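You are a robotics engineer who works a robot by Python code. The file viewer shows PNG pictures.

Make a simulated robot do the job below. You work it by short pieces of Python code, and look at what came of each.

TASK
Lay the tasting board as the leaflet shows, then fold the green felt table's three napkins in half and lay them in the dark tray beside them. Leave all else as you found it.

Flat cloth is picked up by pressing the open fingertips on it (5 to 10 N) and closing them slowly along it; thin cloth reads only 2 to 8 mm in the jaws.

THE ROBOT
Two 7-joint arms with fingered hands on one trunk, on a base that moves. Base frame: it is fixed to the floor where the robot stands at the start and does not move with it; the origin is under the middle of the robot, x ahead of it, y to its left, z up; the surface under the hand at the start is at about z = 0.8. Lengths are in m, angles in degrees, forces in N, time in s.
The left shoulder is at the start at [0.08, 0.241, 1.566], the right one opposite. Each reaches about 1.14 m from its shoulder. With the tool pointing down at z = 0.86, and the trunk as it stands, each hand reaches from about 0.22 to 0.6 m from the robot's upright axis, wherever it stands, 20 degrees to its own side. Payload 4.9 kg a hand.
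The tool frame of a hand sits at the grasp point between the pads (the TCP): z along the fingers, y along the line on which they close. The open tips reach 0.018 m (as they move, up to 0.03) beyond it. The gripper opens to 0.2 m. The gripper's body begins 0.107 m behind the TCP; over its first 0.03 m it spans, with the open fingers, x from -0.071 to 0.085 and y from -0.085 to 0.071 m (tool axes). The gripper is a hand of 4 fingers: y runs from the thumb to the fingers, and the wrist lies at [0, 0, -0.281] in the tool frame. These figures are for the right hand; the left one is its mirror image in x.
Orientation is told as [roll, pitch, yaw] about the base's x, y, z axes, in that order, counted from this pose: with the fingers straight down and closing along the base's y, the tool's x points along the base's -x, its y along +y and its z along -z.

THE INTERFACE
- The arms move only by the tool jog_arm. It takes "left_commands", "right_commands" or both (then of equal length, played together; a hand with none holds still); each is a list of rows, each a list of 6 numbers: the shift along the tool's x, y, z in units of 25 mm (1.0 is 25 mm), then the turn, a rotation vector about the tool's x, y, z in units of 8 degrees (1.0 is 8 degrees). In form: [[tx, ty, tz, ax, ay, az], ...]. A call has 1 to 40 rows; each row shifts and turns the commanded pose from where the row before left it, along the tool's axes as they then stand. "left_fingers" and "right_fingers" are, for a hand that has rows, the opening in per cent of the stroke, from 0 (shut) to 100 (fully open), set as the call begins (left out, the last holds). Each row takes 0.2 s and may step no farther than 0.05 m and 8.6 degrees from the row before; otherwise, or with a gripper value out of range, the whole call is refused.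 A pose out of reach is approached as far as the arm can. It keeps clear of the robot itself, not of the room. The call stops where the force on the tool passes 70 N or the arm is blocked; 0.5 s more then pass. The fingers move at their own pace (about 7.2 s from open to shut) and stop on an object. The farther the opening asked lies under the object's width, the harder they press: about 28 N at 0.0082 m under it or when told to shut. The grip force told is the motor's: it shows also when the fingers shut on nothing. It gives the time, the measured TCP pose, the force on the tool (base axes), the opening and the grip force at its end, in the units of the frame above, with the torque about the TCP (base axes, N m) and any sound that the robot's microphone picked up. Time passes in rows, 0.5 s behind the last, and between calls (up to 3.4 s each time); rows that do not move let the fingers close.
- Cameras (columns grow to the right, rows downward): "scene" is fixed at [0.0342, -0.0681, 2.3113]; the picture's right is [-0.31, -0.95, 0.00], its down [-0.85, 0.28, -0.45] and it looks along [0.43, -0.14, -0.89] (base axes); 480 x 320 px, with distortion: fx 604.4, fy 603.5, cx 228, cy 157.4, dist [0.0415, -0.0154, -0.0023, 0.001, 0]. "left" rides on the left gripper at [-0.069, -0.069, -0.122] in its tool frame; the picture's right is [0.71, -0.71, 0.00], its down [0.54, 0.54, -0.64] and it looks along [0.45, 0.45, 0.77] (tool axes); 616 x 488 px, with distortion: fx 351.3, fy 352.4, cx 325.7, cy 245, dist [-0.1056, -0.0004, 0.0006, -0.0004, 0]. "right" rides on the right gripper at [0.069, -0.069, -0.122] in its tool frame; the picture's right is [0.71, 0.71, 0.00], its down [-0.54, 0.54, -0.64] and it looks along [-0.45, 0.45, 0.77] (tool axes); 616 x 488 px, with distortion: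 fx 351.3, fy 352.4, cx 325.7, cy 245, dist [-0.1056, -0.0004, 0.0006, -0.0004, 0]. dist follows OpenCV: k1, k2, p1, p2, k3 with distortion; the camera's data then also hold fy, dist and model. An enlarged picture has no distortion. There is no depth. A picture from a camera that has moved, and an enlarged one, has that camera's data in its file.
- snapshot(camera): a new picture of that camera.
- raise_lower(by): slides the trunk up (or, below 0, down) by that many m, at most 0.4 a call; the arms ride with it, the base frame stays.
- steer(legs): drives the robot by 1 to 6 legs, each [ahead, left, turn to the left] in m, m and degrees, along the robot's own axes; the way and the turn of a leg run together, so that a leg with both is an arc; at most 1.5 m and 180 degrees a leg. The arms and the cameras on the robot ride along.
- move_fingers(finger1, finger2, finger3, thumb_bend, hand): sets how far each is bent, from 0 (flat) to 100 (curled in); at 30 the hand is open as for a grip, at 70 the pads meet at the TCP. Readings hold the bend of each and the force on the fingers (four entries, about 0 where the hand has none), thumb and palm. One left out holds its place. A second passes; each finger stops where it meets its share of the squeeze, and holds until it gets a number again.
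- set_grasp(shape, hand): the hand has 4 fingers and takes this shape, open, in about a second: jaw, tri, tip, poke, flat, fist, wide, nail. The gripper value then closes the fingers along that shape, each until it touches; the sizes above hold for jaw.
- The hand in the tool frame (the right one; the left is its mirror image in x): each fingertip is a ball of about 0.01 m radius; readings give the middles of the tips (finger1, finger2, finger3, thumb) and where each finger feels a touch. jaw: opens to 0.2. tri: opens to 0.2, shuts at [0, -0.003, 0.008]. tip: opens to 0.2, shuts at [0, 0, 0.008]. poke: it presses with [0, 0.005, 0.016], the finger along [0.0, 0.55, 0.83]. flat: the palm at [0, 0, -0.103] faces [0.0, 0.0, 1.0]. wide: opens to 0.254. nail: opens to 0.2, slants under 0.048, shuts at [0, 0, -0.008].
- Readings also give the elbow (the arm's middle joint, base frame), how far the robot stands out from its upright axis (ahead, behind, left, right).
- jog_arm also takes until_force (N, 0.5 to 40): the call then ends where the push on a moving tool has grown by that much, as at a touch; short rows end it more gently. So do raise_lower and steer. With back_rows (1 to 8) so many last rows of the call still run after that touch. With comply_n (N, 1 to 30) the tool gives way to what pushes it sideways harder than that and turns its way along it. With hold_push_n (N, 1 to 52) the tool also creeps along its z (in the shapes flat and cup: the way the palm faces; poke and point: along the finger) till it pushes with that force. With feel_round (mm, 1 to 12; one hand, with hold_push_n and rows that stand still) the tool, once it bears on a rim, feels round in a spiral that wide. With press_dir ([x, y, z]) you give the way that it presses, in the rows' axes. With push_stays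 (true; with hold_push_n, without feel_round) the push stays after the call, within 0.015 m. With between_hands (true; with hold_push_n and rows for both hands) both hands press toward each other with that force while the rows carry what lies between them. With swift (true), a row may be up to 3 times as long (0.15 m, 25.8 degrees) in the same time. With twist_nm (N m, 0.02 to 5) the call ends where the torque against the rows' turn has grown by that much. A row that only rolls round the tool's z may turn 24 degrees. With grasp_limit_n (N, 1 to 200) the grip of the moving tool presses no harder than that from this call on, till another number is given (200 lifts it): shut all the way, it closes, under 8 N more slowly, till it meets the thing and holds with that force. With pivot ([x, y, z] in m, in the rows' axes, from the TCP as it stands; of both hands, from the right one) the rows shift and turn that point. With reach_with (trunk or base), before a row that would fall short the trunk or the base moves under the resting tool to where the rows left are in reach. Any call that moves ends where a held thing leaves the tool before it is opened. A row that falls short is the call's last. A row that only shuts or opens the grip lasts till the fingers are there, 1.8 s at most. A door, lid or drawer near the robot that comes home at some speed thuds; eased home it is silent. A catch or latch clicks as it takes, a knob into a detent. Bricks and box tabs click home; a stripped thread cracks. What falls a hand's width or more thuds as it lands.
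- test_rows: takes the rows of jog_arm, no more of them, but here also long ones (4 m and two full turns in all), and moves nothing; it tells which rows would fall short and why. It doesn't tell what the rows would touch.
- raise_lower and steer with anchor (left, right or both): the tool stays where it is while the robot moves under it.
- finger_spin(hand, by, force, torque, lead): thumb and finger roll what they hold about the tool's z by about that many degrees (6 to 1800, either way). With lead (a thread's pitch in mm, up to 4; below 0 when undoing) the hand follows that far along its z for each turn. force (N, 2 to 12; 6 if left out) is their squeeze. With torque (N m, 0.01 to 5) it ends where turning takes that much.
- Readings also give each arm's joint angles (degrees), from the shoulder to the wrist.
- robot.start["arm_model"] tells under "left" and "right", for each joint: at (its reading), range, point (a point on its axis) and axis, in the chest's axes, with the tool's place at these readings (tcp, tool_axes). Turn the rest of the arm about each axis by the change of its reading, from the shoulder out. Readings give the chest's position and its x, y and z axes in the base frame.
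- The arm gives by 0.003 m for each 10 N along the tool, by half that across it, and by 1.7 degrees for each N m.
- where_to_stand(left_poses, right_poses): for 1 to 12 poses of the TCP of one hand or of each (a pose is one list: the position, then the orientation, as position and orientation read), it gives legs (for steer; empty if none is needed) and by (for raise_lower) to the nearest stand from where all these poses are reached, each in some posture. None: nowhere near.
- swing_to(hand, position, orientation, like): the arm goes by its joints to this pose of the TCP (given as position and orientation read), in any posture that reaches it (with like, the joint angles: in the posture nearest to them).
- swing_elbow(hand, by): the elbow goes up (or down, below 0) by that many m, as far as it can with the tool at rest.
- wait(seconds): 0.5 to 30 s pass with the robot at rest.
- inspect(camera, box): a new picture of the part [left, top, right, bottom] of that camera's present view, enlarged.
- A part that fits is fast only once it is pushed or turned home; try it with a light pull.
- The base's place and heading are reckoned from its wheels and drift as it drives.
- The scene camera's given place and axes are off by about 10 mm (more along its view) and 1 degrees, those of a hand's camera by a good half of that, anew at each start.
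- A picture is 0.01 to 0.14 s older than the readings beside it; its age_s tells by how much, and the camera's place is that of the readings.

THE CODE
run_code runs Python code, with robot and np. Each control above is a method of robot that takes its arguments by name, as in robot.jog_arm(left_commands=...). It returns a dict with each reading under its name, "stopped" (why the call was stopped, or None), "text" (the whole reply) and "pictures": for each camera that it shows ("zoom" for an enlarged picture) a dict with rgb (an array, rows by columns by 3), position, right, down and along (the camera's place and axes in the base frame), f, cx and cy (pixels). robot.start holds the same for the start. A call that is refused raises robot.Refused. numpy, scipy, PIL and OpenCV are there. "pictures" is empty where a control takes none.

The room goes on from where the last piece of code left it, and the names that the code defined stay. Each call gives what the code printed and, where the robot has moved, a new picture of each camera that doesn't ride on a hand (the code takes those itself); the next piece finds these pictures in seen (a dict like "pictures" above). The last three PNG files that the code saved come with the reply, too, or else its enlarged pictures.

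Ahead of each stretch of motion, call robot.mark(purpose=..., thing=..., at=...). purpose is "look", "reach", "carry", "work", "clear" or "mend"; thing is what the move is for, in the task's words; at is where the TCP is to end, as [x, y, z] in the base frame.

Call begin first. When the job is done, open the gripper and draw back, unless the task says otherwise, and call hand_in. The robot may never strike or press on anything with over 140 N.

Request:
begin()

```text
The code runs in /workdir/runs/start0.
t: 0.0
left_position: [0.5869, -0.0229, 0.9633]
left_orientation: [0.2, 0.0, -0.2]
left_ft_force: [0.0, 0.0, 0.0]
left_ft_torque: [0.0, 0.0, 0.0]
left_width: 0.1999
left_gripper_force: 0.1
left_shape: jaw
left_bend: [30.0, 30.0, 30.0, 30.0]
left_finger forces: [0.0, 0.0, 0.1, 0.0, 0.0, 0.0]
left_fingertips: [[-0.1104, 0.0002, 0.0076], [0.0002, 0.1097, 0.0069], [0.1104, 0.0007, 0.0078], [0.0002, -0.1103, 0.0087]]
left_joint angles: [-80.0, 39.2, 81.8, 93.1, -39.2, -97.5, 84.2]
left_elbow: [0.17, -0.035, 1.223]
right_position: [0.3994, -0.4308, 0.962]
right_orientation: [0.1, 0.0, 0.0]
right_ft_force: [0.0, 0.0, 0.0]
right_ft_torque: [0.0, 0.0, 0.0]
right_width: 0.1999
right_gripper_force: 0.0
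right_shape: jaw
right_bend: [30.0, 30.0, 30.0, 30.0]
right_finger forces: [0.0, 0.1, 0.0, 0.0, 0.0, 0.1]
right_fingertips: [[0.1086, -0.0003, 0.008], [0.0006, 0.1096, 0.0078], [-0.1086, 0.0, 0.0078], [-0.0003, -0.1103, 0.0076]]
right_joint angles: [-64.1, -41.2, 62.7, 122.4, 36.2, -98.4, -75.3]
right_elbow: [-0.009, -0.509, 1.217]
trunk travel left (down, up): [-0.584, 0.256]
robot x, y, heading: [0.0018, 0.0024, 0.0]
stands out: [0.71, 0.3, 0.34, 0.6]
chest position: [0.0037, -0.0041, 1.5656]
chest axes: [[1.0, 0.0001, -0.0024], [-0.0001, 1.0, 0.0026], [0.0024, -0.0026, 1.0]]
at 0 s; pictures: scene
```

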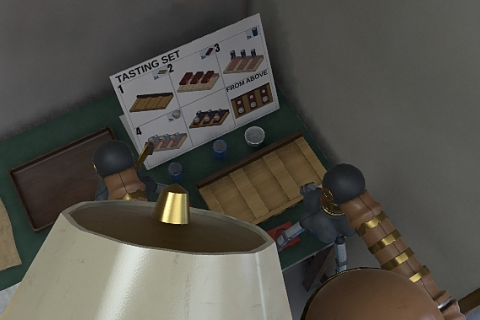

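```python
import json
from PIL import Image
print(robot.start.keys())
for k,v in robot.start.items():
    if k not in('pictures','text'): print(k, v)
def save(p,name,scale=1):
    im=Image.fromarray(np.asarray(p['rgb']).astype(np.uint8))
    if scale!=1: im=im.resize((int(im.width*scale),int(im.height*scale)),Image.LANCZOS)
    im.save(name)
r=robot.inspect(camera='scene',box=[100,5,290,175]); z=r['pictures']['zoom']; save(z,'leaf.png'); print({k:v for k,v in z.items() if k!='rgb'}, z['rgb'].shape)
l=robot.snapshot(camera='left')['pictures']['left']; save(l,'l.png')
rr=robot.snapshot(camera='right')['pictures']['right']; save(rr,'r.png')
print({k:v for k,v in l.items() if k!='rgb'})
```

```text
dict_keys(['stopped', 'text', 't', 'left_position', 'left_orientation', 'left_ft_force', 'left_ft_torque', 'left_width', 'left_gripper_force', 'left_shape', 'left_bend', 'left_finger forces', 'left_fingertips', 'left_joint angles', 'left_elbow', 'right_position', 'right_orientation', 'right_ft_force', 'right_ft_torque', 'right_width', 'right_gripper_force', 'right_shape', 'right_bend', 'right_finger forces', 'right_fingertips', 'right_joint angles', 'right_elbow', 'trunk travel left (down, up)', 'robot x, y, heading', 'stands out', 'chest position', 'chest axes', 'pictures', 'arm_model'])
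stopped None
t 0.0
left_position [0.5869, -0.0229, 0.9633]
left_orientation [0.2, 0.0, -0.2]
left_ft_force [0.0, 0.0, 0.0]
left_ft_torque [0.0, 0.0, 0.0]
left_width 0.1999
left_gripper_force 0.1
left_shape jaw
left_bend [30.0, 30.0, 30.0, 30.0]
left_finger forces [0.0, 0.0, 0.1, 0.0, 0.0, 0.0]
left_fingertips [[-0.1104, 0.0002, 0.0076], [0.0002, 0.1097, 0.0069], [0.1104, 0.0007, 0.0078], [0.0002, -0.1103, 0.0087]]
left_joint angles [-80.0, 39.2, 81.8, 93.1, -39.2, -97.5, 84.2]
left_elbow [0.17, -0.035, 1.223]
right_position [0.3994, -0.4308, 0.962]
right_orientation [0.1, 0.0, 0.0]
right_ft_force [0.0, 0.0, 0.0]
right_ft_torque [0.0, 0.0, 0.0]
right_width 0.1999
right_gripper_force 0.0
right_shape jaw
right_bend [30.0, 30.0, 30.0, 30.0]
right_finger forces [0.0, 0.1, 0.0, 0.0, 0.0, 0.1]
right_fingertips [[0.1086, -0.0003, 0.008], [0.0006, 0.1096, 0.0078], [-0.1086, 0.0, 0.0078], [-0.0003, -0.1103, 0.0076]]
right_joint angles [-64.1, -41.2, 62.7, 122.4, 36.2, -98.4, -75.3]
right_elbow [-0.009, -0.509, 1.217]
trunk travel left (down, up) [-0.584, 0.256]
robot x, y, heading [0.0018, 0.0024, 0.0]
stands out [0.71, 0.3, 0.34, 0.6]
chest position [0.0037, -0.0041, 1.5656]
chest axes [[1.0, 0.0001, -0.0024], [-0.0001, 1.0, 0.0026], [0.0024, -0.0026, 1.0]]
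arm_model {'left': {'at': [-80.05, 39.2, 81.81, 93.12, -39.18, -97.47, 84.22], 'range': [[-107.0, 107.0], [-66.0, 124.0], [-147.0, 147.0], [2.0, 147.0], [-164.0, 164.0], [-115.0, 115.0], [-172.0, 172.0]], 'point': [[0.076, 0.2453, 0.11], [0.0763, 0.245, -0.0003], [0.0912, 0.1612, -0.104], [0.1671, -0.0317, -0.3422], [0.3042, -0.0446, -0.3562], [0.5811, -0.0175, -0.3186], [0.5814, -0.0176, -0.3886]], 'axis': [[-0.0024, 0.0026, 1.0], [-0.9849, -0.1729, -0.0019], [-0.1111, 0.6245, 0.7731], [-0.0092, -0.7785, 0.6275], [-0.9862, -0.0965, -0.1342], [0.0971, -0.9953, 0.002], [-0.0044, 0.0016, 1.0]], 'slides': [False, False, False, False, False, False, False], 'tcp': [0.5823, -0.018, -0.5993], 'tool_axes': [[-1.0, 0.0036, -0.0044], [0.0036, 1.0, -0.0015], [0.0044, -0.0016, -1.0]]}, 'right': {'at': [-64.14, -41.24, 62.73, 122.37, 36.21, -98.42, -75.28], 'range': [[-107.0, 107.0], [-66.0, 124.0], [-147.0, 147.0], [2.0, 147.0], [-164.0, 164.0], [-115.0, 115.0], [-172.0, 172.0]], 'point': [[0.076, -0.2366, 0.1113], [0.0763, -0.2369, 0.0009], [0.038, -0.3167, -0.0998], [-0.0121, -0.5063, -0.3474], [0.1253, -0.4955, -0.3606], [0.3936, -0.4246, -0.3187], [0.3939, -0.4249, -0.3887]], 'axis': [[0.0024, -0.0026, -1.0], [0.8999, -0.4361, 0.0033], [-0.2857, -0.5951, -0.7511], [0.1194, -0.7998, 0.5883], [0.9561, 0.2524, 0.1491], [0.2545, -0.9671, 0.0051], [0.0039, -0.0043, -1.0]], 'slides': [False, False, False, False, False, False, False], 'tcp': [0.3947, -0.4258, -0.5994], 'tool_axes': [[-1.0, -0.0005, -0.0039], [-0.0004, 1.0, -0.0043], [0.0039, -0.0043, -1.0]]}}
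{'position': array([ 0.0342, -0.0681,  2.3113]), 'right': array([-0.3094, -0.9509,  0.    ]), 'down': array([-0.847 ,  0.2756, -0.4545]), 'along': array([ 0.4322, -0.1406, -0.8908]), 'f': 1139.8, 'cx': 302.0, 'cy': 286.5, 'age_s': 0.052} (320, 480, 3)
{'position': array([ 0.6558, -0.0918,  1.0852]), 'right': array([-0.7101, -0.7041, -0.0038]), 'down': array([-0.5395,  0.5406,  0.6454]), 'along': array([-0.4524,  0.4604, -0.7638]), 'f': 351.3, 'cx': 325.7, 'cy': 245.0, 'fy': 352.4, 'dist': array([-0.1056, -0.0004,  0.0006, -0.0004,  0.    ]), 'model': 'radial', 'age_s': 0.036}
at 0 s; pictures: leaf.png, l.png, r.png
```

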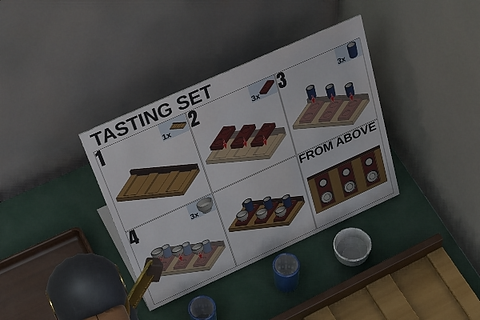

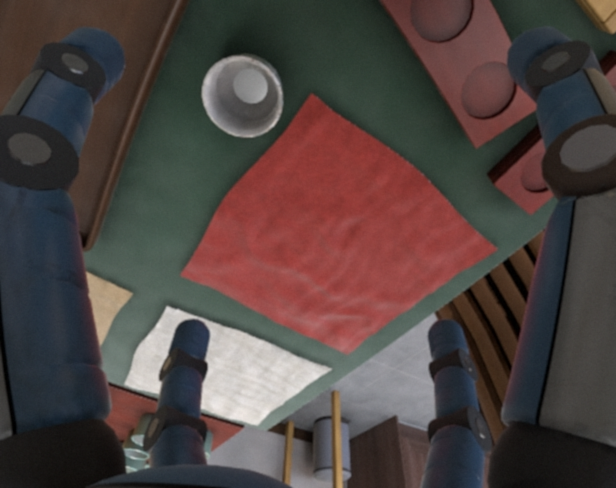

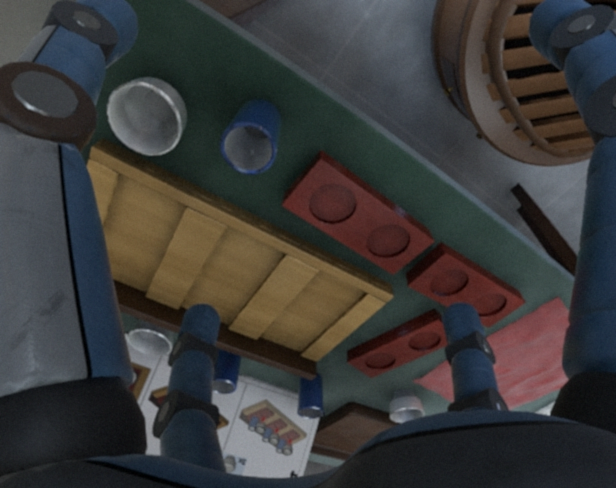

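```python
for nm,box in [('a',[115,60,175,120]),('b',[165,50,225,110]),('c',[210,35,280,95])]:
    pass
def zoom(cam,box,name,scale=2):
    r=robot.inspect(camera=cam,box=box); z=r['pictures']['zoom']; save(z,name,scale); return z
z1=zoom('scene',[210,65,290,125],'z1.png')
z2=zoom('scene',[160,30,280,95],'z2.png')
z3=zoom('scene',[125,90,245,170],'z3.png')
```

```text
at 0 s; pictures: z1.png, z2.png, z3.png
```

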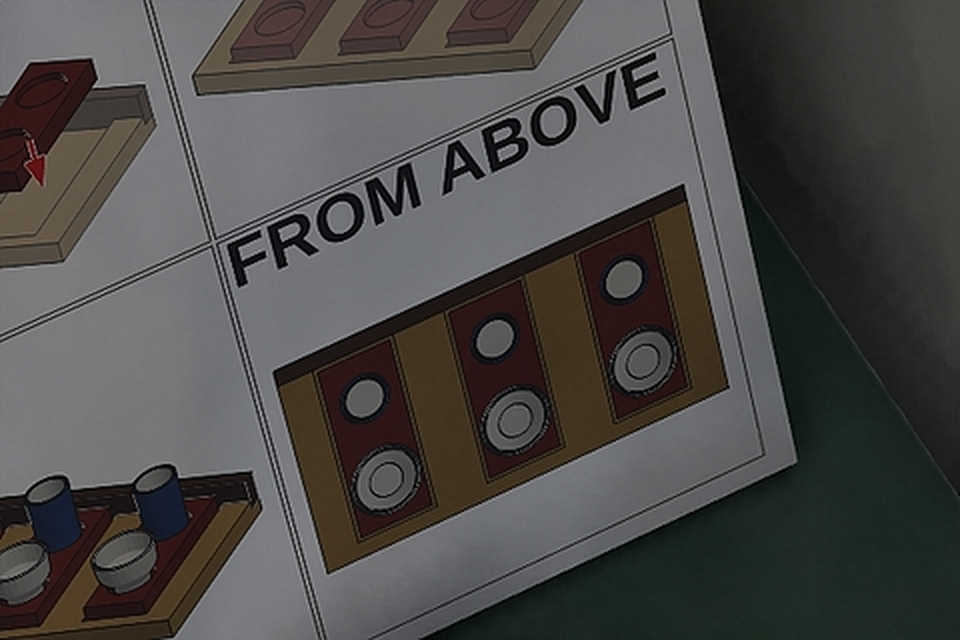

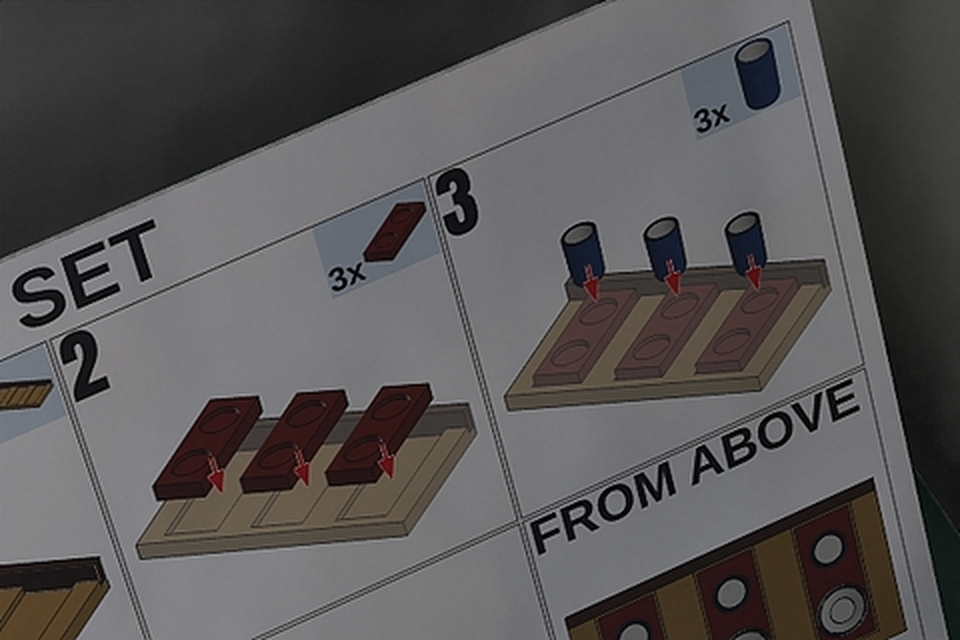

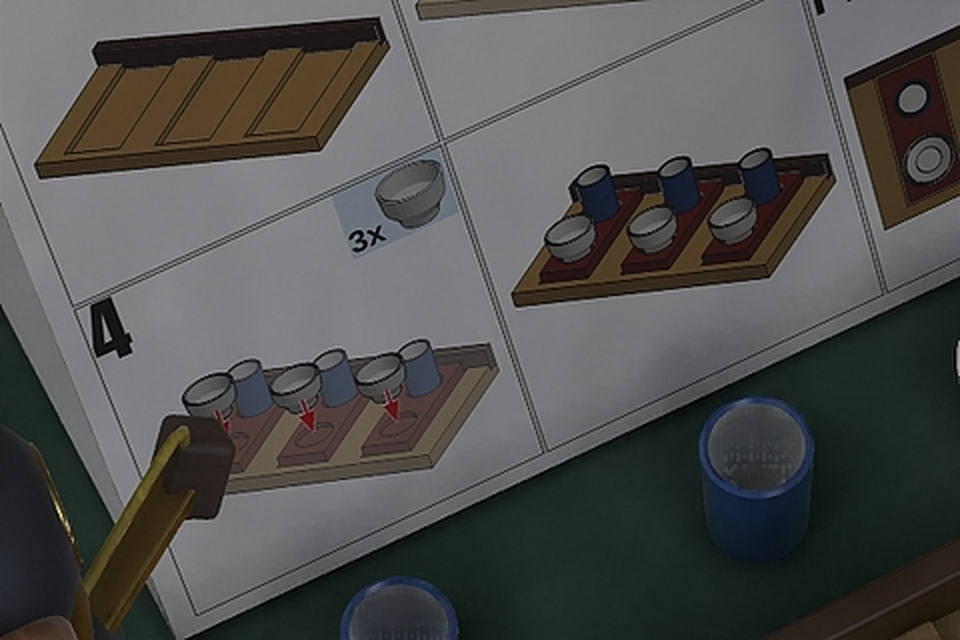

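```python
import cv2
S=robot.snapshot(camera='scene')['pictures']['scene']; save(S,'s.png',3)
def cam(p):
    R=np.array([p['right'],p['down'],p['along']],float)
    U,_,Vt=np.linalg.svd(R); R=U@Vt
    K=np.array([[p['f'],0,p['cx']],[0,p.get('fy',p['f']),p['cy']],[0,0,1.]])
    d=np.array(p.get('dist',np.zeros(5)),float)
    return np.array(p['position'],float),R,K,d
def proj(p,P):
    c,R,K,d=cam(p); P=np.atleast_2d(P).astype(float)
    q=(P-c)@R.T; x=q[:,0]/q[:,2]; y=q[:,1]/q[:,2]; r2=x*x+y*y
    k=1+d[0]*r2+d[1]*r2**2+d[4]*r2**3
    xd=x*k+2*d[2]*x*y+d[3]*(r2+2*x*x); yd=y*k+d[2]*(r2+2*y*y)+2*d[3]*x*y
    uv=np.c_[K[0,0]*xd+K[0,2],K[1,1]*yd+K[1,2]]
    uv[(q[:,2]<0.01)|(r2>2.6)]=-1e4
    return uv
def ray(p,uv):
    c,R,K,d=cam(p)
    n=cv2.undistortPointsIter(np.array(uv,float).reshape(-1,1,2),K,d,None,None,(3,100,1e-9)).reshape(-1,2)
    v=np.c_[n,np.ones(len(n))]@R
    return c,v/np.linalg.norm(v,axis=1,keepdims=True)
def bp(p,uv,z):
    c,v=ray(p,uv); t=(z-c[2])/v[:,2]; return c+v*t[:,None]
def tri(obs):
    A=np.zeros((3,3));b=np.zeros(3);L=[]
    for p,uv in obs:
        c,v=ray(p,[uv]);v=v[0];M=np.eye(3)-np.outer(v,v);A+=M;b+=M@c;L.append((M,c))
    X=np.linalg.solve(A,b); return X,[np.linalg.norm(M@(X-c)) for M,c in L]
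def ortho(p,xr,yr,z,res=0.001,name=None,grid=0.05,gain=1.0):
    xs=np.arange(xr[1],xr[0],-res); ys=np.arange(yr[1],yr[0],-res)
    X,Y=np.meshgrid(xs,ys,indexing='ij')
    uv=proj(p,np.c_[X.ravel(),Y.ravel(),np.full(X.size,z)]).astype(np.float32)
    im=cv2.remap(np.asarray(p['rgb']).astype(np.uint8),uv[:,0].reshape(X.shape),uv[:,1].reshape(X.shape),cv2.INTER_CUBIC)
    im=np.clip(im.astype(float)*gain,0,255).astype(np.uint8)
    raw=im.copy()
    if grid:
        ov=im.copy()
        for x in np.arange(np.ceil(xr[0]/grid)*grid,xr[1],grid):
            r=int(round((xr[1]-x)/res)); cv2.line(ov,(0,r),(im.shape[1],r),(255,255,0),1)
        for y in np.arange(np.ceil(yr[0]/grid)*grid,yr[1],grid):
            r=int(round((yr[1]-y)/res)); cv2.line(ov,(r,0),(r,im.shape[0]),(255,255,0),1)
        im=cv2.addWeighted(ov,0.25,im,0.75,0)
        for x in np.arange(np.ceil(xr[0]/grid)*grid,xr[1],grid):
            r=int(round((xr[1]-x)/res)); cv2.putText(im,'%.2f'%x,(0,r-2),0,0.4,(255,255,0),1)
        for y in np.arange(np.ceil(yr[0]/grid)*grid,yr[1],grid):
            r=int(round((yr[1]-y)/res)); cv2.putText(im,'%.2f'%y,(r+1,12),0,0.35,(255,255,0),1)
    if name: Image.fromarray(im).save(name)
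    return raw
L0=l;R0=rr
ortho(L0,(0.2,1.0),(-0.4,0.8),0.8,0.001,'ol.png',gain=1.3)
ortho(R0,(0.2,1.0),(-0.8,0.2),0.8,0.001,'or.png',gain=1.5)
```

```text
at 0 s; pictures: s.png, ol.png, or.png
```

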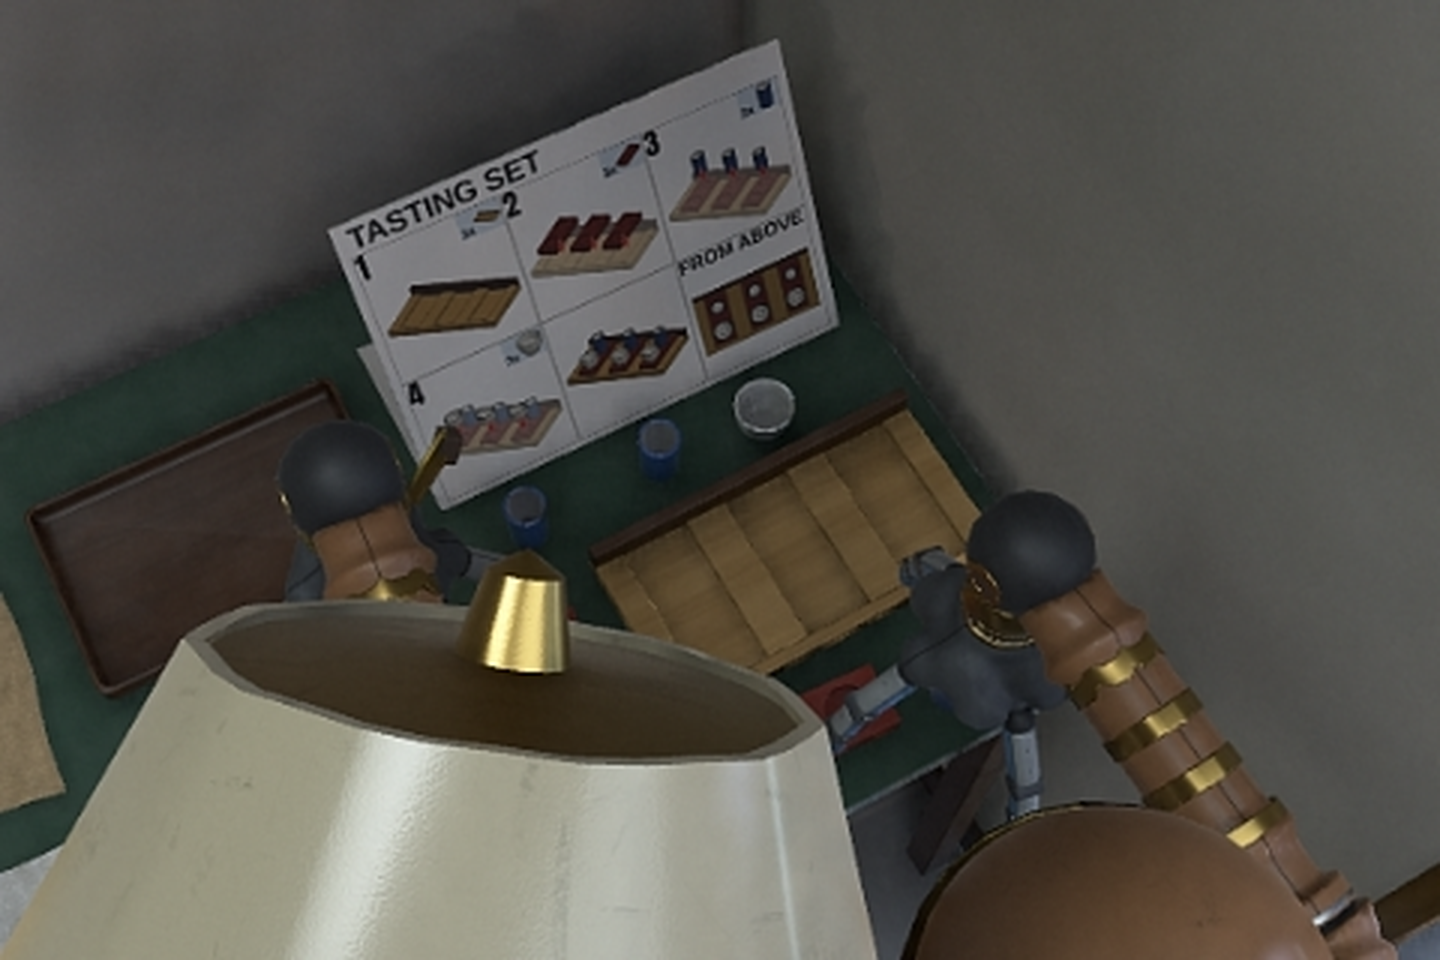

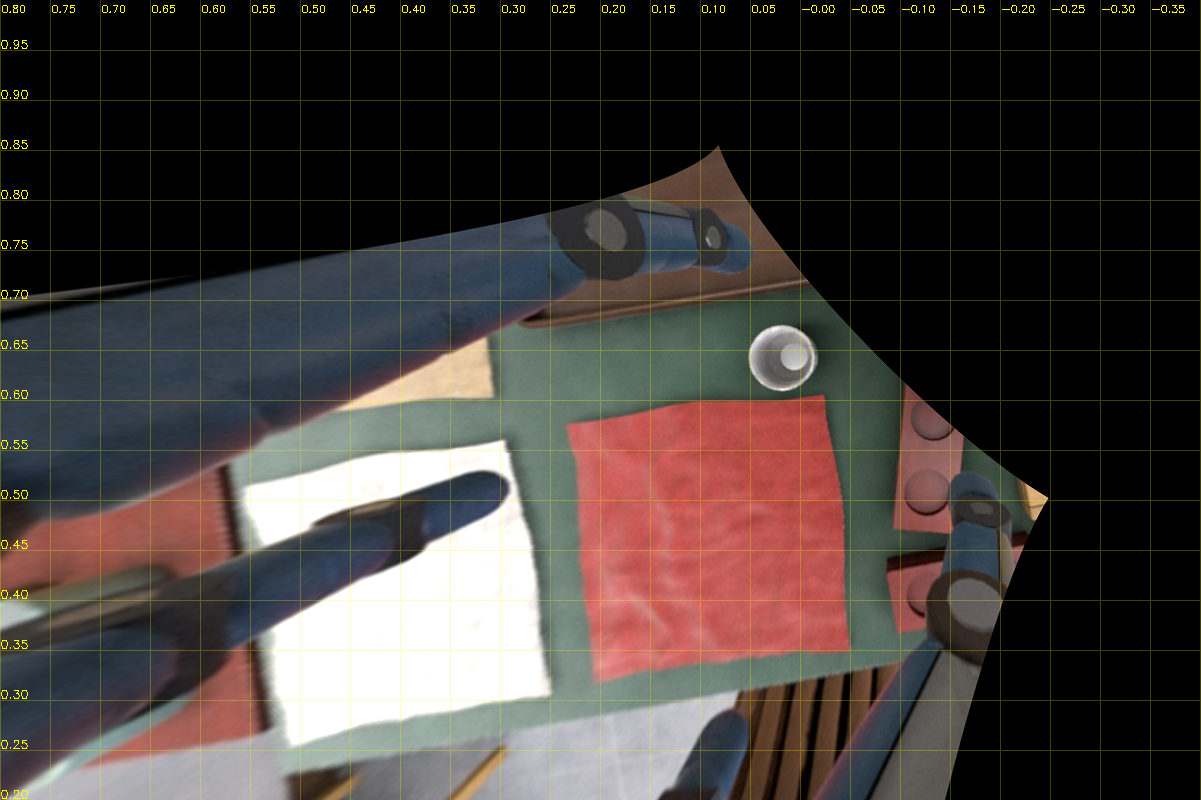

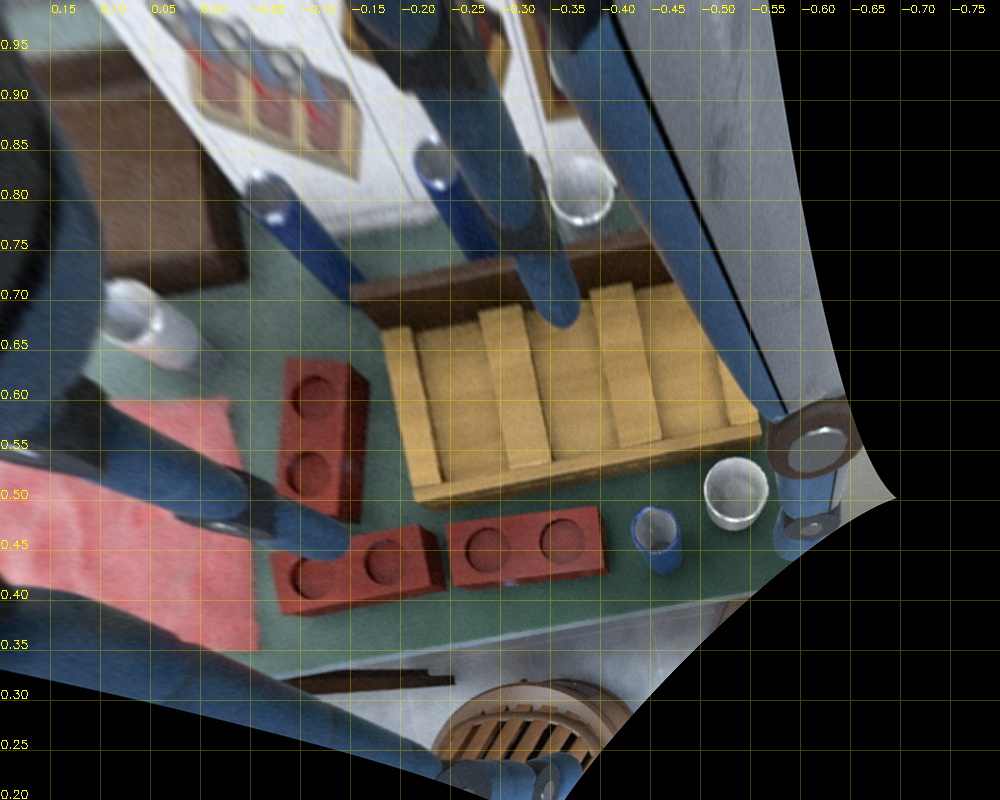

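```python
Ra=zoom('right',[80,40,320,230],'z1.png',1.7)
Rb=zoom('right',[270,130,540,400],'z2.png',1.7)
Rc=zoom('right',[80,280,450,470],'z3.png',1.7)
print(Ra['rgb'].shape)
```

```text
(488, 616, 3)
at 0 s; pictures: z1.png, z2.png, z3.png
```

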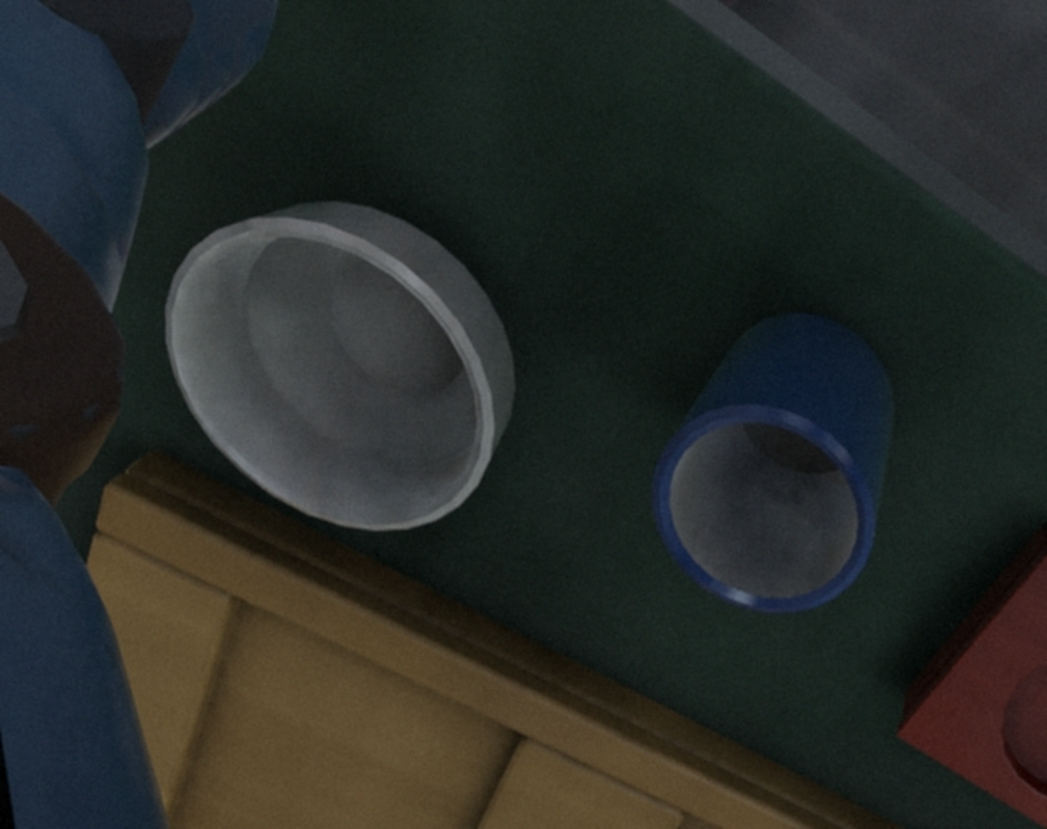

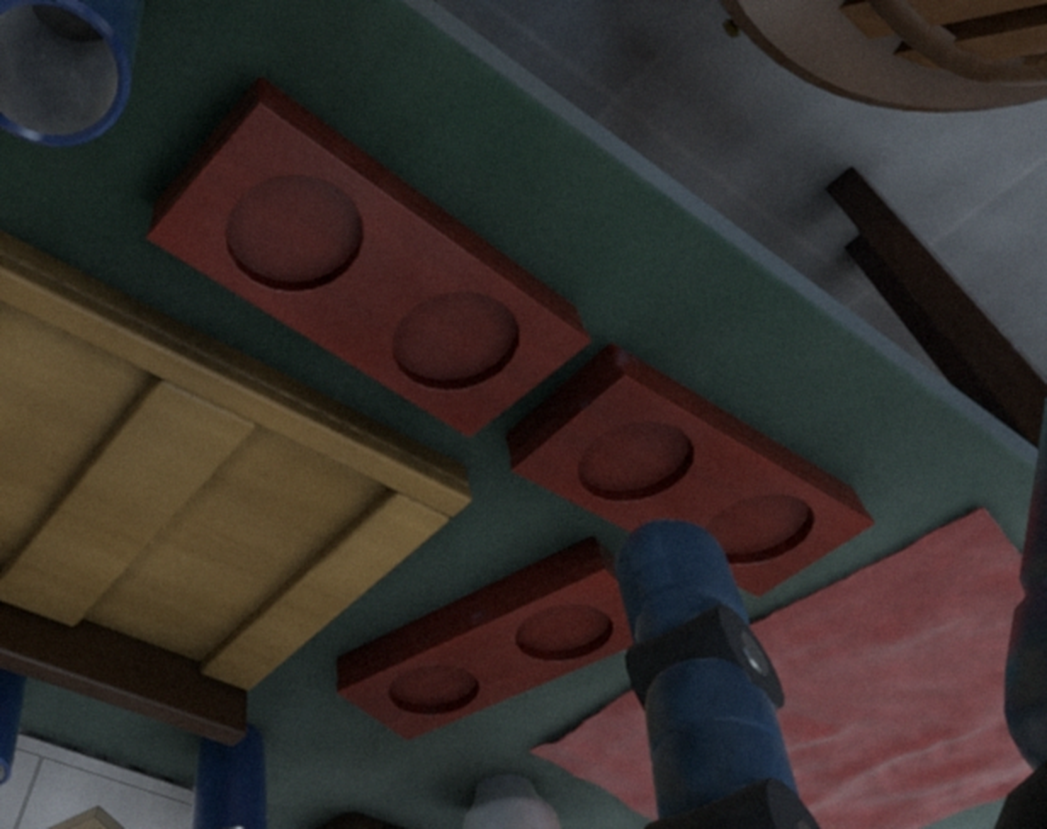

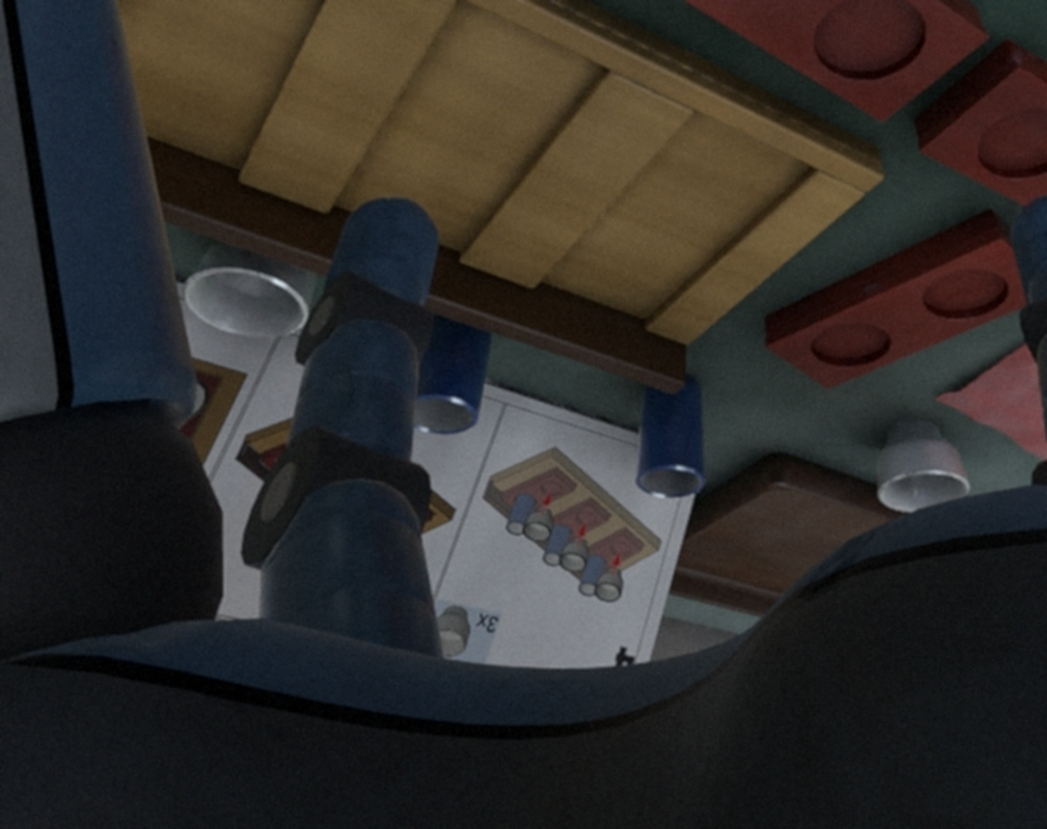

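```python
La=zoom('left',[170,30,330,160],'z1.png',1.7)
Lb=zoom('left',[370,0,616,230],'z2.png',1.7)
Sa=zoom('scene',[160,115,340,235],'z3.png',2.5)
```

```text
at 0 s; pictures: z1.png, z2.png, z3.png
```

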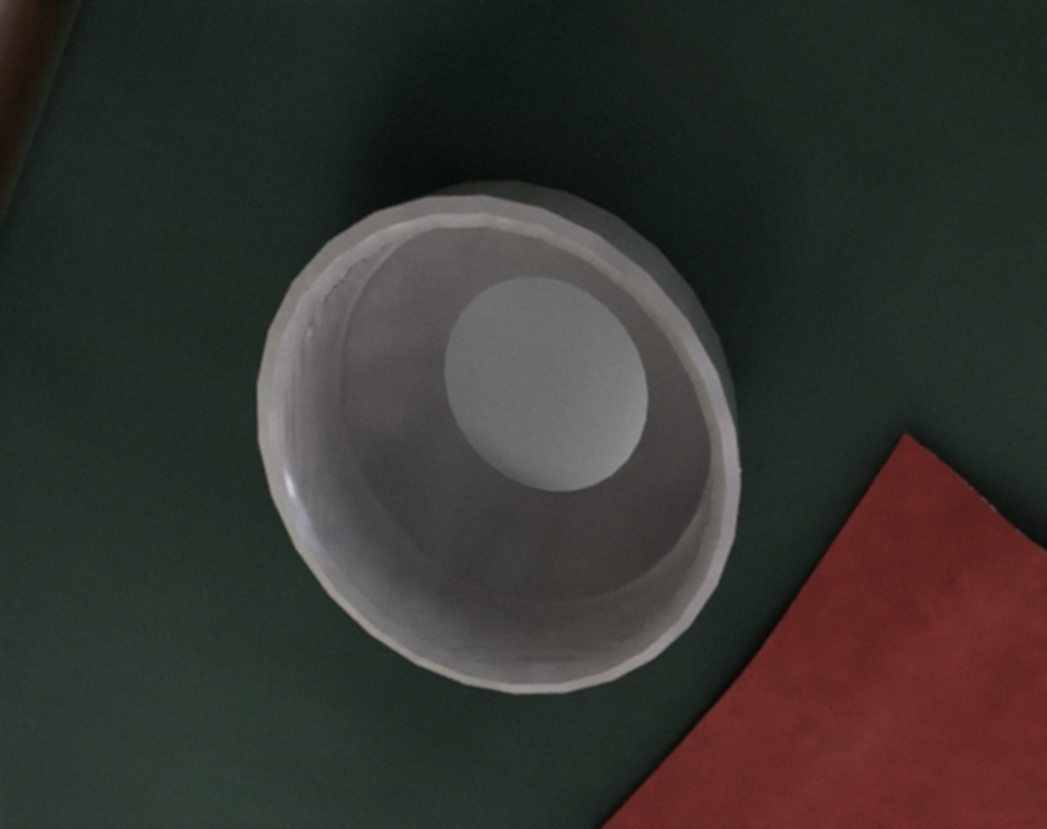

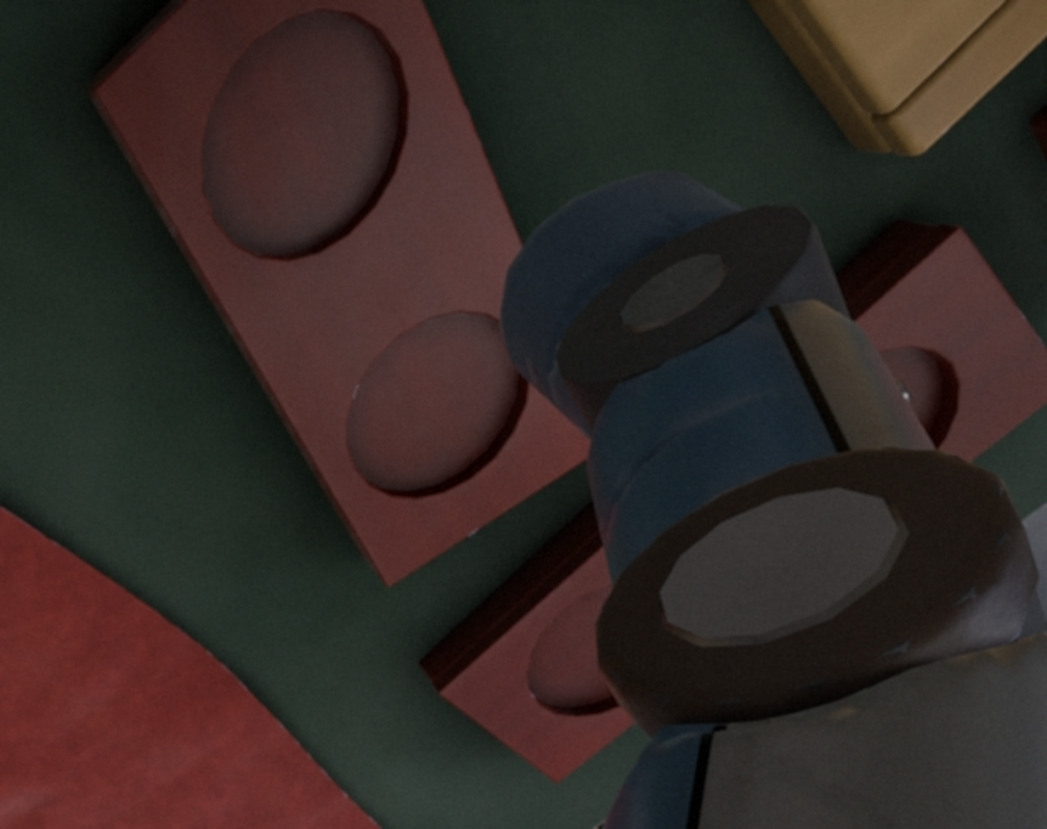

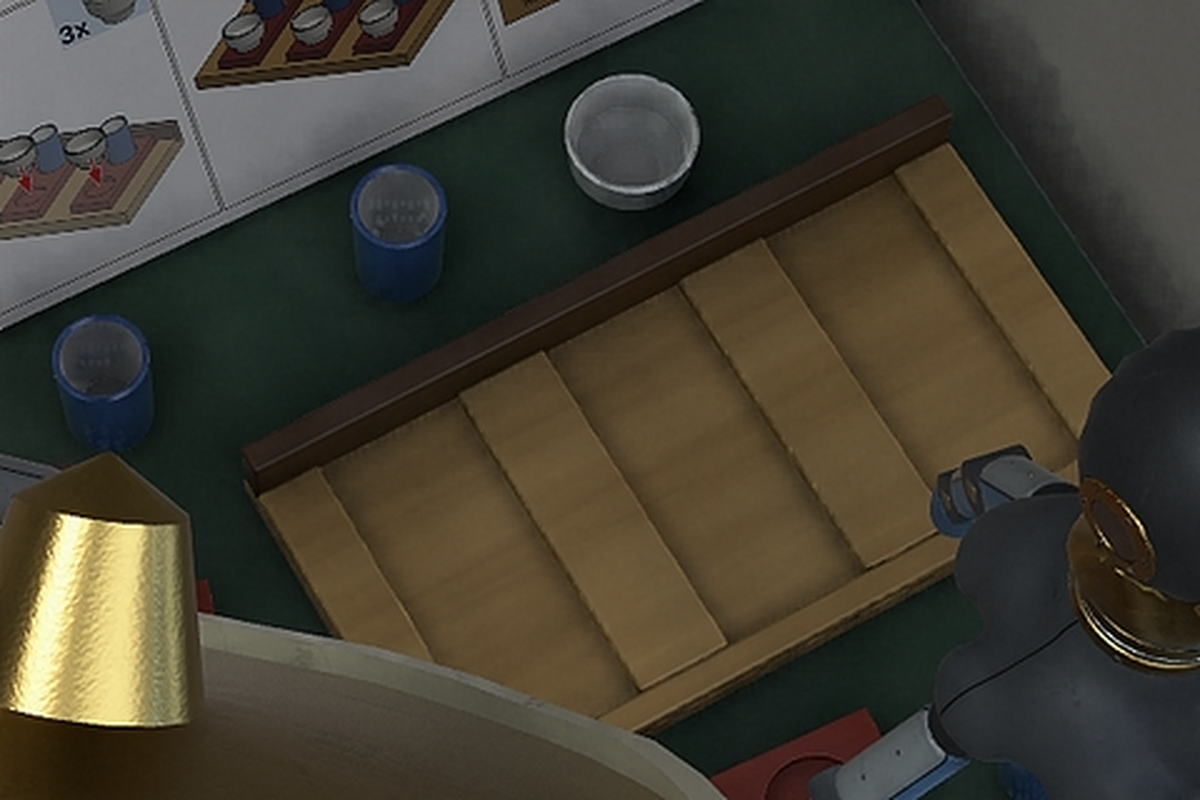

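```python
np.set_printoptions(precision=4,suppress=True,linewidth=150)
def u(x,y,s=1.7): return [(x+.5)/s-.5,(y+.5)/s-.5]
for n,o in [('napkin',[(La,u(906,433)),(Rb,u(531,750))]),
 ('C far-left',[(Lb,u(93,94)),(Rb,u(408,739))]),
 ('B far-left',[(Lb,u(441,692)),(Rb,u(759,595))]),
 ('B near-left',[(Lb,u(560,781)),(Rb,u(873,521))]),
 ('B far-right',[(Lb,u(961,228)),(Rb,u(515,470))]),
 ('B far-right bottom',[(Lb,u(903,222)),(Rb,u(507,437))]),
 ('board nl',[(Lb,u(918,155)),(Rb,u(471,499))]),
 ('div1 nl',[(Sa,u(640,690,2.5)),(Rb,u(255,424))]),
 ('div1 nr',[(Sa,u(727,644,2.5)),(Rb,u(160,378))]),
 ('div1 fl',[(Sa,u(460,397,2.5)),(Rb,u(76,625))]),
 ('left fr',[(Sa,u(320,467,2.5)),(Rb,u(201,671))]),
 ('A far right',[(Sa,u(865,709,2.5)),(Rb,u(148,238))]),
 ]:
    X,e=tri(o);print(n,X,np.array(e))
```

```text
napkin [ 0.605  -0.023   0.7972] [0.0003 0.0003]
C far-left [ 0.6258 -0.1054  0.8147] [0.001 0.001]
B far-left [ 0.4396 -0.0874  0.8139] [0.0014 0.0014]
B near-left [ 0.3824 -0.0989  0.8136] [0.002 0.002]
B far-right [ 0.4673 -0.2289  0.814 ] [0.0012 0.0012]
B far-right bottom [ 0.4667 -0.2286  0.7962] [0.0018 0.0018]
board nl [ 0.4897 -0.2265  0.8132] [0.0018 0.0018]
div1 nl [ 0.5511 -0.3124  0.8017] [0.0188 0.0188]
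div1 nr [ 0.5628 -0.3525  0.7948] [0.018 0.018]
div1 fl [ 0.7022 -0.2821  0.8017] [0.0151 0.0151]
left fr [ 0.685  -0.2176  0.8072] [0.0166 0.0166]
A far right [ 0.5185 -0.3968  0.7933] [0.0188 0.0188]
at 0 s; pictures: none, as the robot has not moved
```

```python
ZT=0.797
def P(p,pts,z,s=1.7): return bp(p,[u(x,y,s) for x,y in pts],z)
A=P(Rb,[(262,104),(589,341),(473,436),(148,238)],0.8145);print('A',A, np.linalg.norm(A-np.roll(A,1,0),axis=1))
B=P(Rb,[(622,373),(873,521),(759,595),(515,470)],0.8145);print('B',B, np.linalg.norm(B-np.roll(B,1,0),axis=1))
C=P(Rb,[(338,691),(408,739),(603,566)],0.8145);print('C',C)
C=P(Lb,[(93,94),(389,586)],0.8145);print('C',C)
print('div',P(Rb,[(255,424),(160,378),(76,625),(201,671),(395,490),(452,517),(247,691),(471,499)],0.813))
print('div',P(Ra,[(235,598),(524,736),(683,815),(97,531),(105,487)],0.813))
print('div',P(Rc,[(240,180),(329,212),(460,260),(533,287),(645,327),(685,345),(609,72),(694,111),(457,0)],0.813))
RF=zoom('right',[60,60,540,440],'z1.png',1.7)
_=ortho(RF,(0.38,0.78),(-0.60,-0.05),0.8135,0.0005,'or.png',gain=1.8)
```

```text
A [[ 0.4276 -0.4071  0.8145]
 [ 0.4111 -0.265   0.8145]
 [ 0.4679 -0.2566  0.8145]
 [ 0.4861 -0.4004  0.8145]] [0.0589 0.1431 0.0574 0.1449]
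B [[ 0.4111 -0.2442  0.8145]
 [ 0.3832 -0.103   0.8145]
 [ 0.44   -0.0902  0.8145]
 [ 0.4678 -0.2304  0.8145]] [0.0583 0.1439 0.0582 0.1429]
C [[ 0.6216 -0.1645  0.8145]
 [ 0.6267 -0.1059  0.8145]
 [ 0.4768 -0.1558  0.8145]]
C [[ 0.625  -0.1048  0.8145]
 [ 0.4806 -0.0929  0.8145]]
div [[ 0.5221 -0.3178  0.813 ]
 [ 0.5297 -0.3579  0.813 ]
 [ 0.67   -0.2868  0.813 ]
 [ 0.6575 -0.2217  0.813 ]
 [ 0.509  -0.2532  0.813 ]
 [ 0.5032 -0.2245  0.813 ]
 [ 0.6545 -0.1941  0.813 ]
 [ 0.491  -0.2277  0.813 ]]
div [[ 0.5631 -0.5276  0.813 ]
 [ 0.5504 -0.4631  0.813 ]
 [ 0.5433 -0.4225  0.813 ]
 [ 0.5683 -0.5553  0.813 ]
 [ 0.5569 -0.5579  0.813 ]]
div [[ 0.6988 -0.4328  0.813 ]
 [ 0.6906 -0.3927  0.813 ]
 [ 0.678  -0.3277  0.813 ]
 [ 0.6705 -0.288   0.813 ]
 [ 0.657  -0.2226  0.813 ]
 [ 0.6545 -0.195   0.813 ]
 [ 0.5307 -0.3573  0.813 ]
 [ 0.5221 -0.3174  0.813 ]
 [ 0.5437 -0.4222  0.813 ]]
at 0 s; pictures: z1.png, or.png
```

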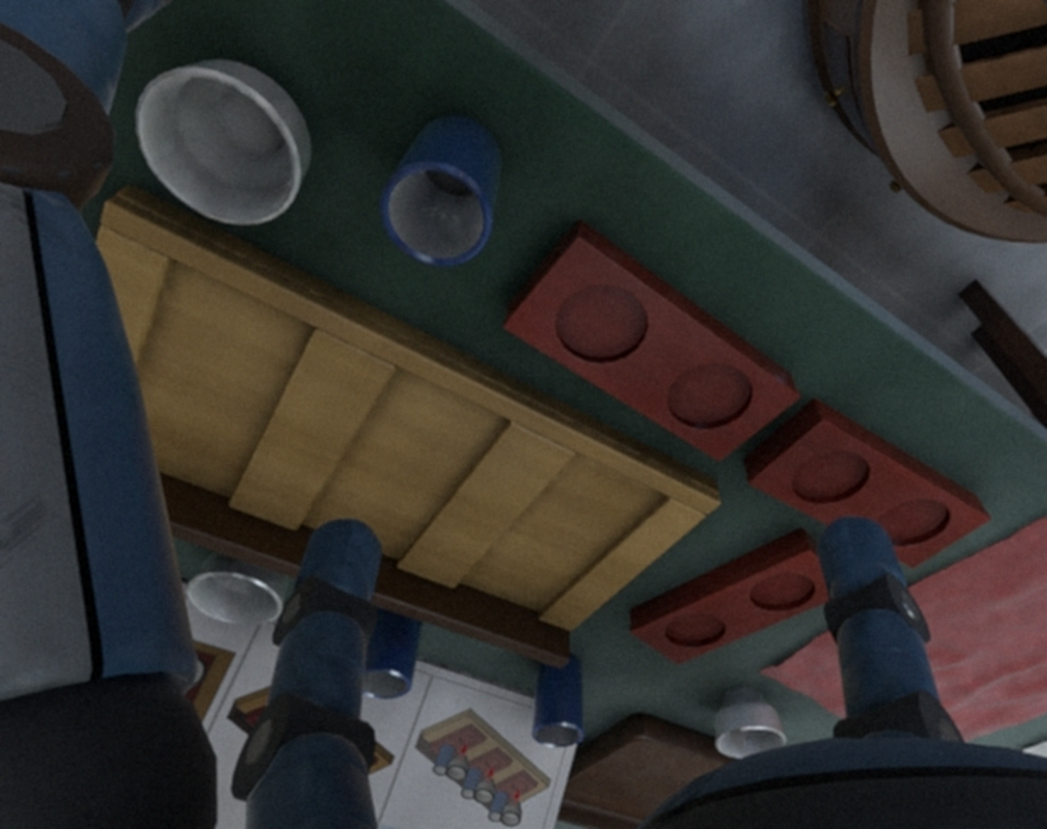

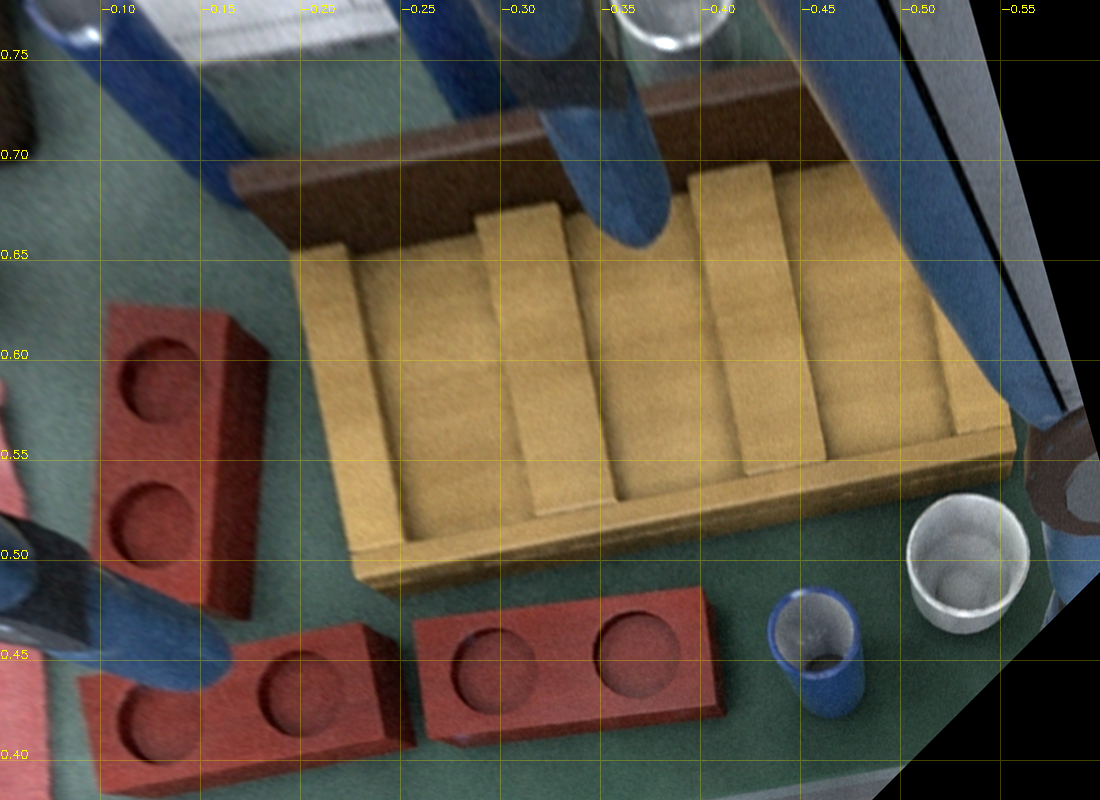

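```python
from scipy.optimize import least_squares
from scipy.spatial.transform import Rotation as Rot
pts=np.array([[0.5221,-0.3176,0.813],[0.530,-0.3576,0.813],[0.6703,-0.2874,0.813],[0.6573,-0.2222,0.813],[0.678,-0.3277,0.813],[0.6906,-0.3927,0.813],[0.6988,-0.4328,0.813],[0.5435,-0.4223,0.813],[0.4861,-0.4004,0.8145],[0.6216,-0.1645,0.8145],[0.6545,-0.195,0.813]])
px=np.array([u(x,y,2.5) for x,y in [(640,690),(727,644),(460,397),(320,467),(545,350),(680,283),(764,238),(868,567),(865,709),(208,579),(258,497)]])
def adj(p,x):
    q=dict(p); R=Rot.from_rotvec(x[:3]).as_matrix()
    for k in('right','down','along'): q[k]=R@np.array(p[k])
    q['position']=np.array(p['position'])+x[3:6]; return q
f=lambda x: np.r_[(proj(adj(Sa,x),pts)-px).ravel()/1.0, x[:3]/0.017, x[3:]/0.01]
sol=least_squares(f,np.zeros(6)); XS=sol.x; print(XS, sol.fun[:-6].reshape(-1,2))
Sf=adj(S,XS)
_=ortho(Sf,(0.3,1.2),(-0.8,0.6),ZT,0.001,'os.png',gain=1.6)
Sb=zoom('scene',[270,200,480,320],'z1.png',2.5)
Sc=zoom('scene',[180,0,360,120],'z2.png',2.5)
```

```text
[ 0.0063  0.0174 -0.0014 -0.0227 -0.0036  0.0307] [[ 1.37    0.6184]
 [ 1.2982  0.4291]
 [-0.9145 -1.1314]
 [-0.9394 -0.374 ]
 [-0.6566  0.4123]
 [-0.1951 -0.3958]
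 [-0.7809  0.4571]
 [ 0.0416  0.9531]
 [ 1.1606  0.4611]
 [ 0.1182  1.0239]
 [-0.5357 -2.4615]]
at 0 s; pictures: os.png, z1.png, z2.png
```

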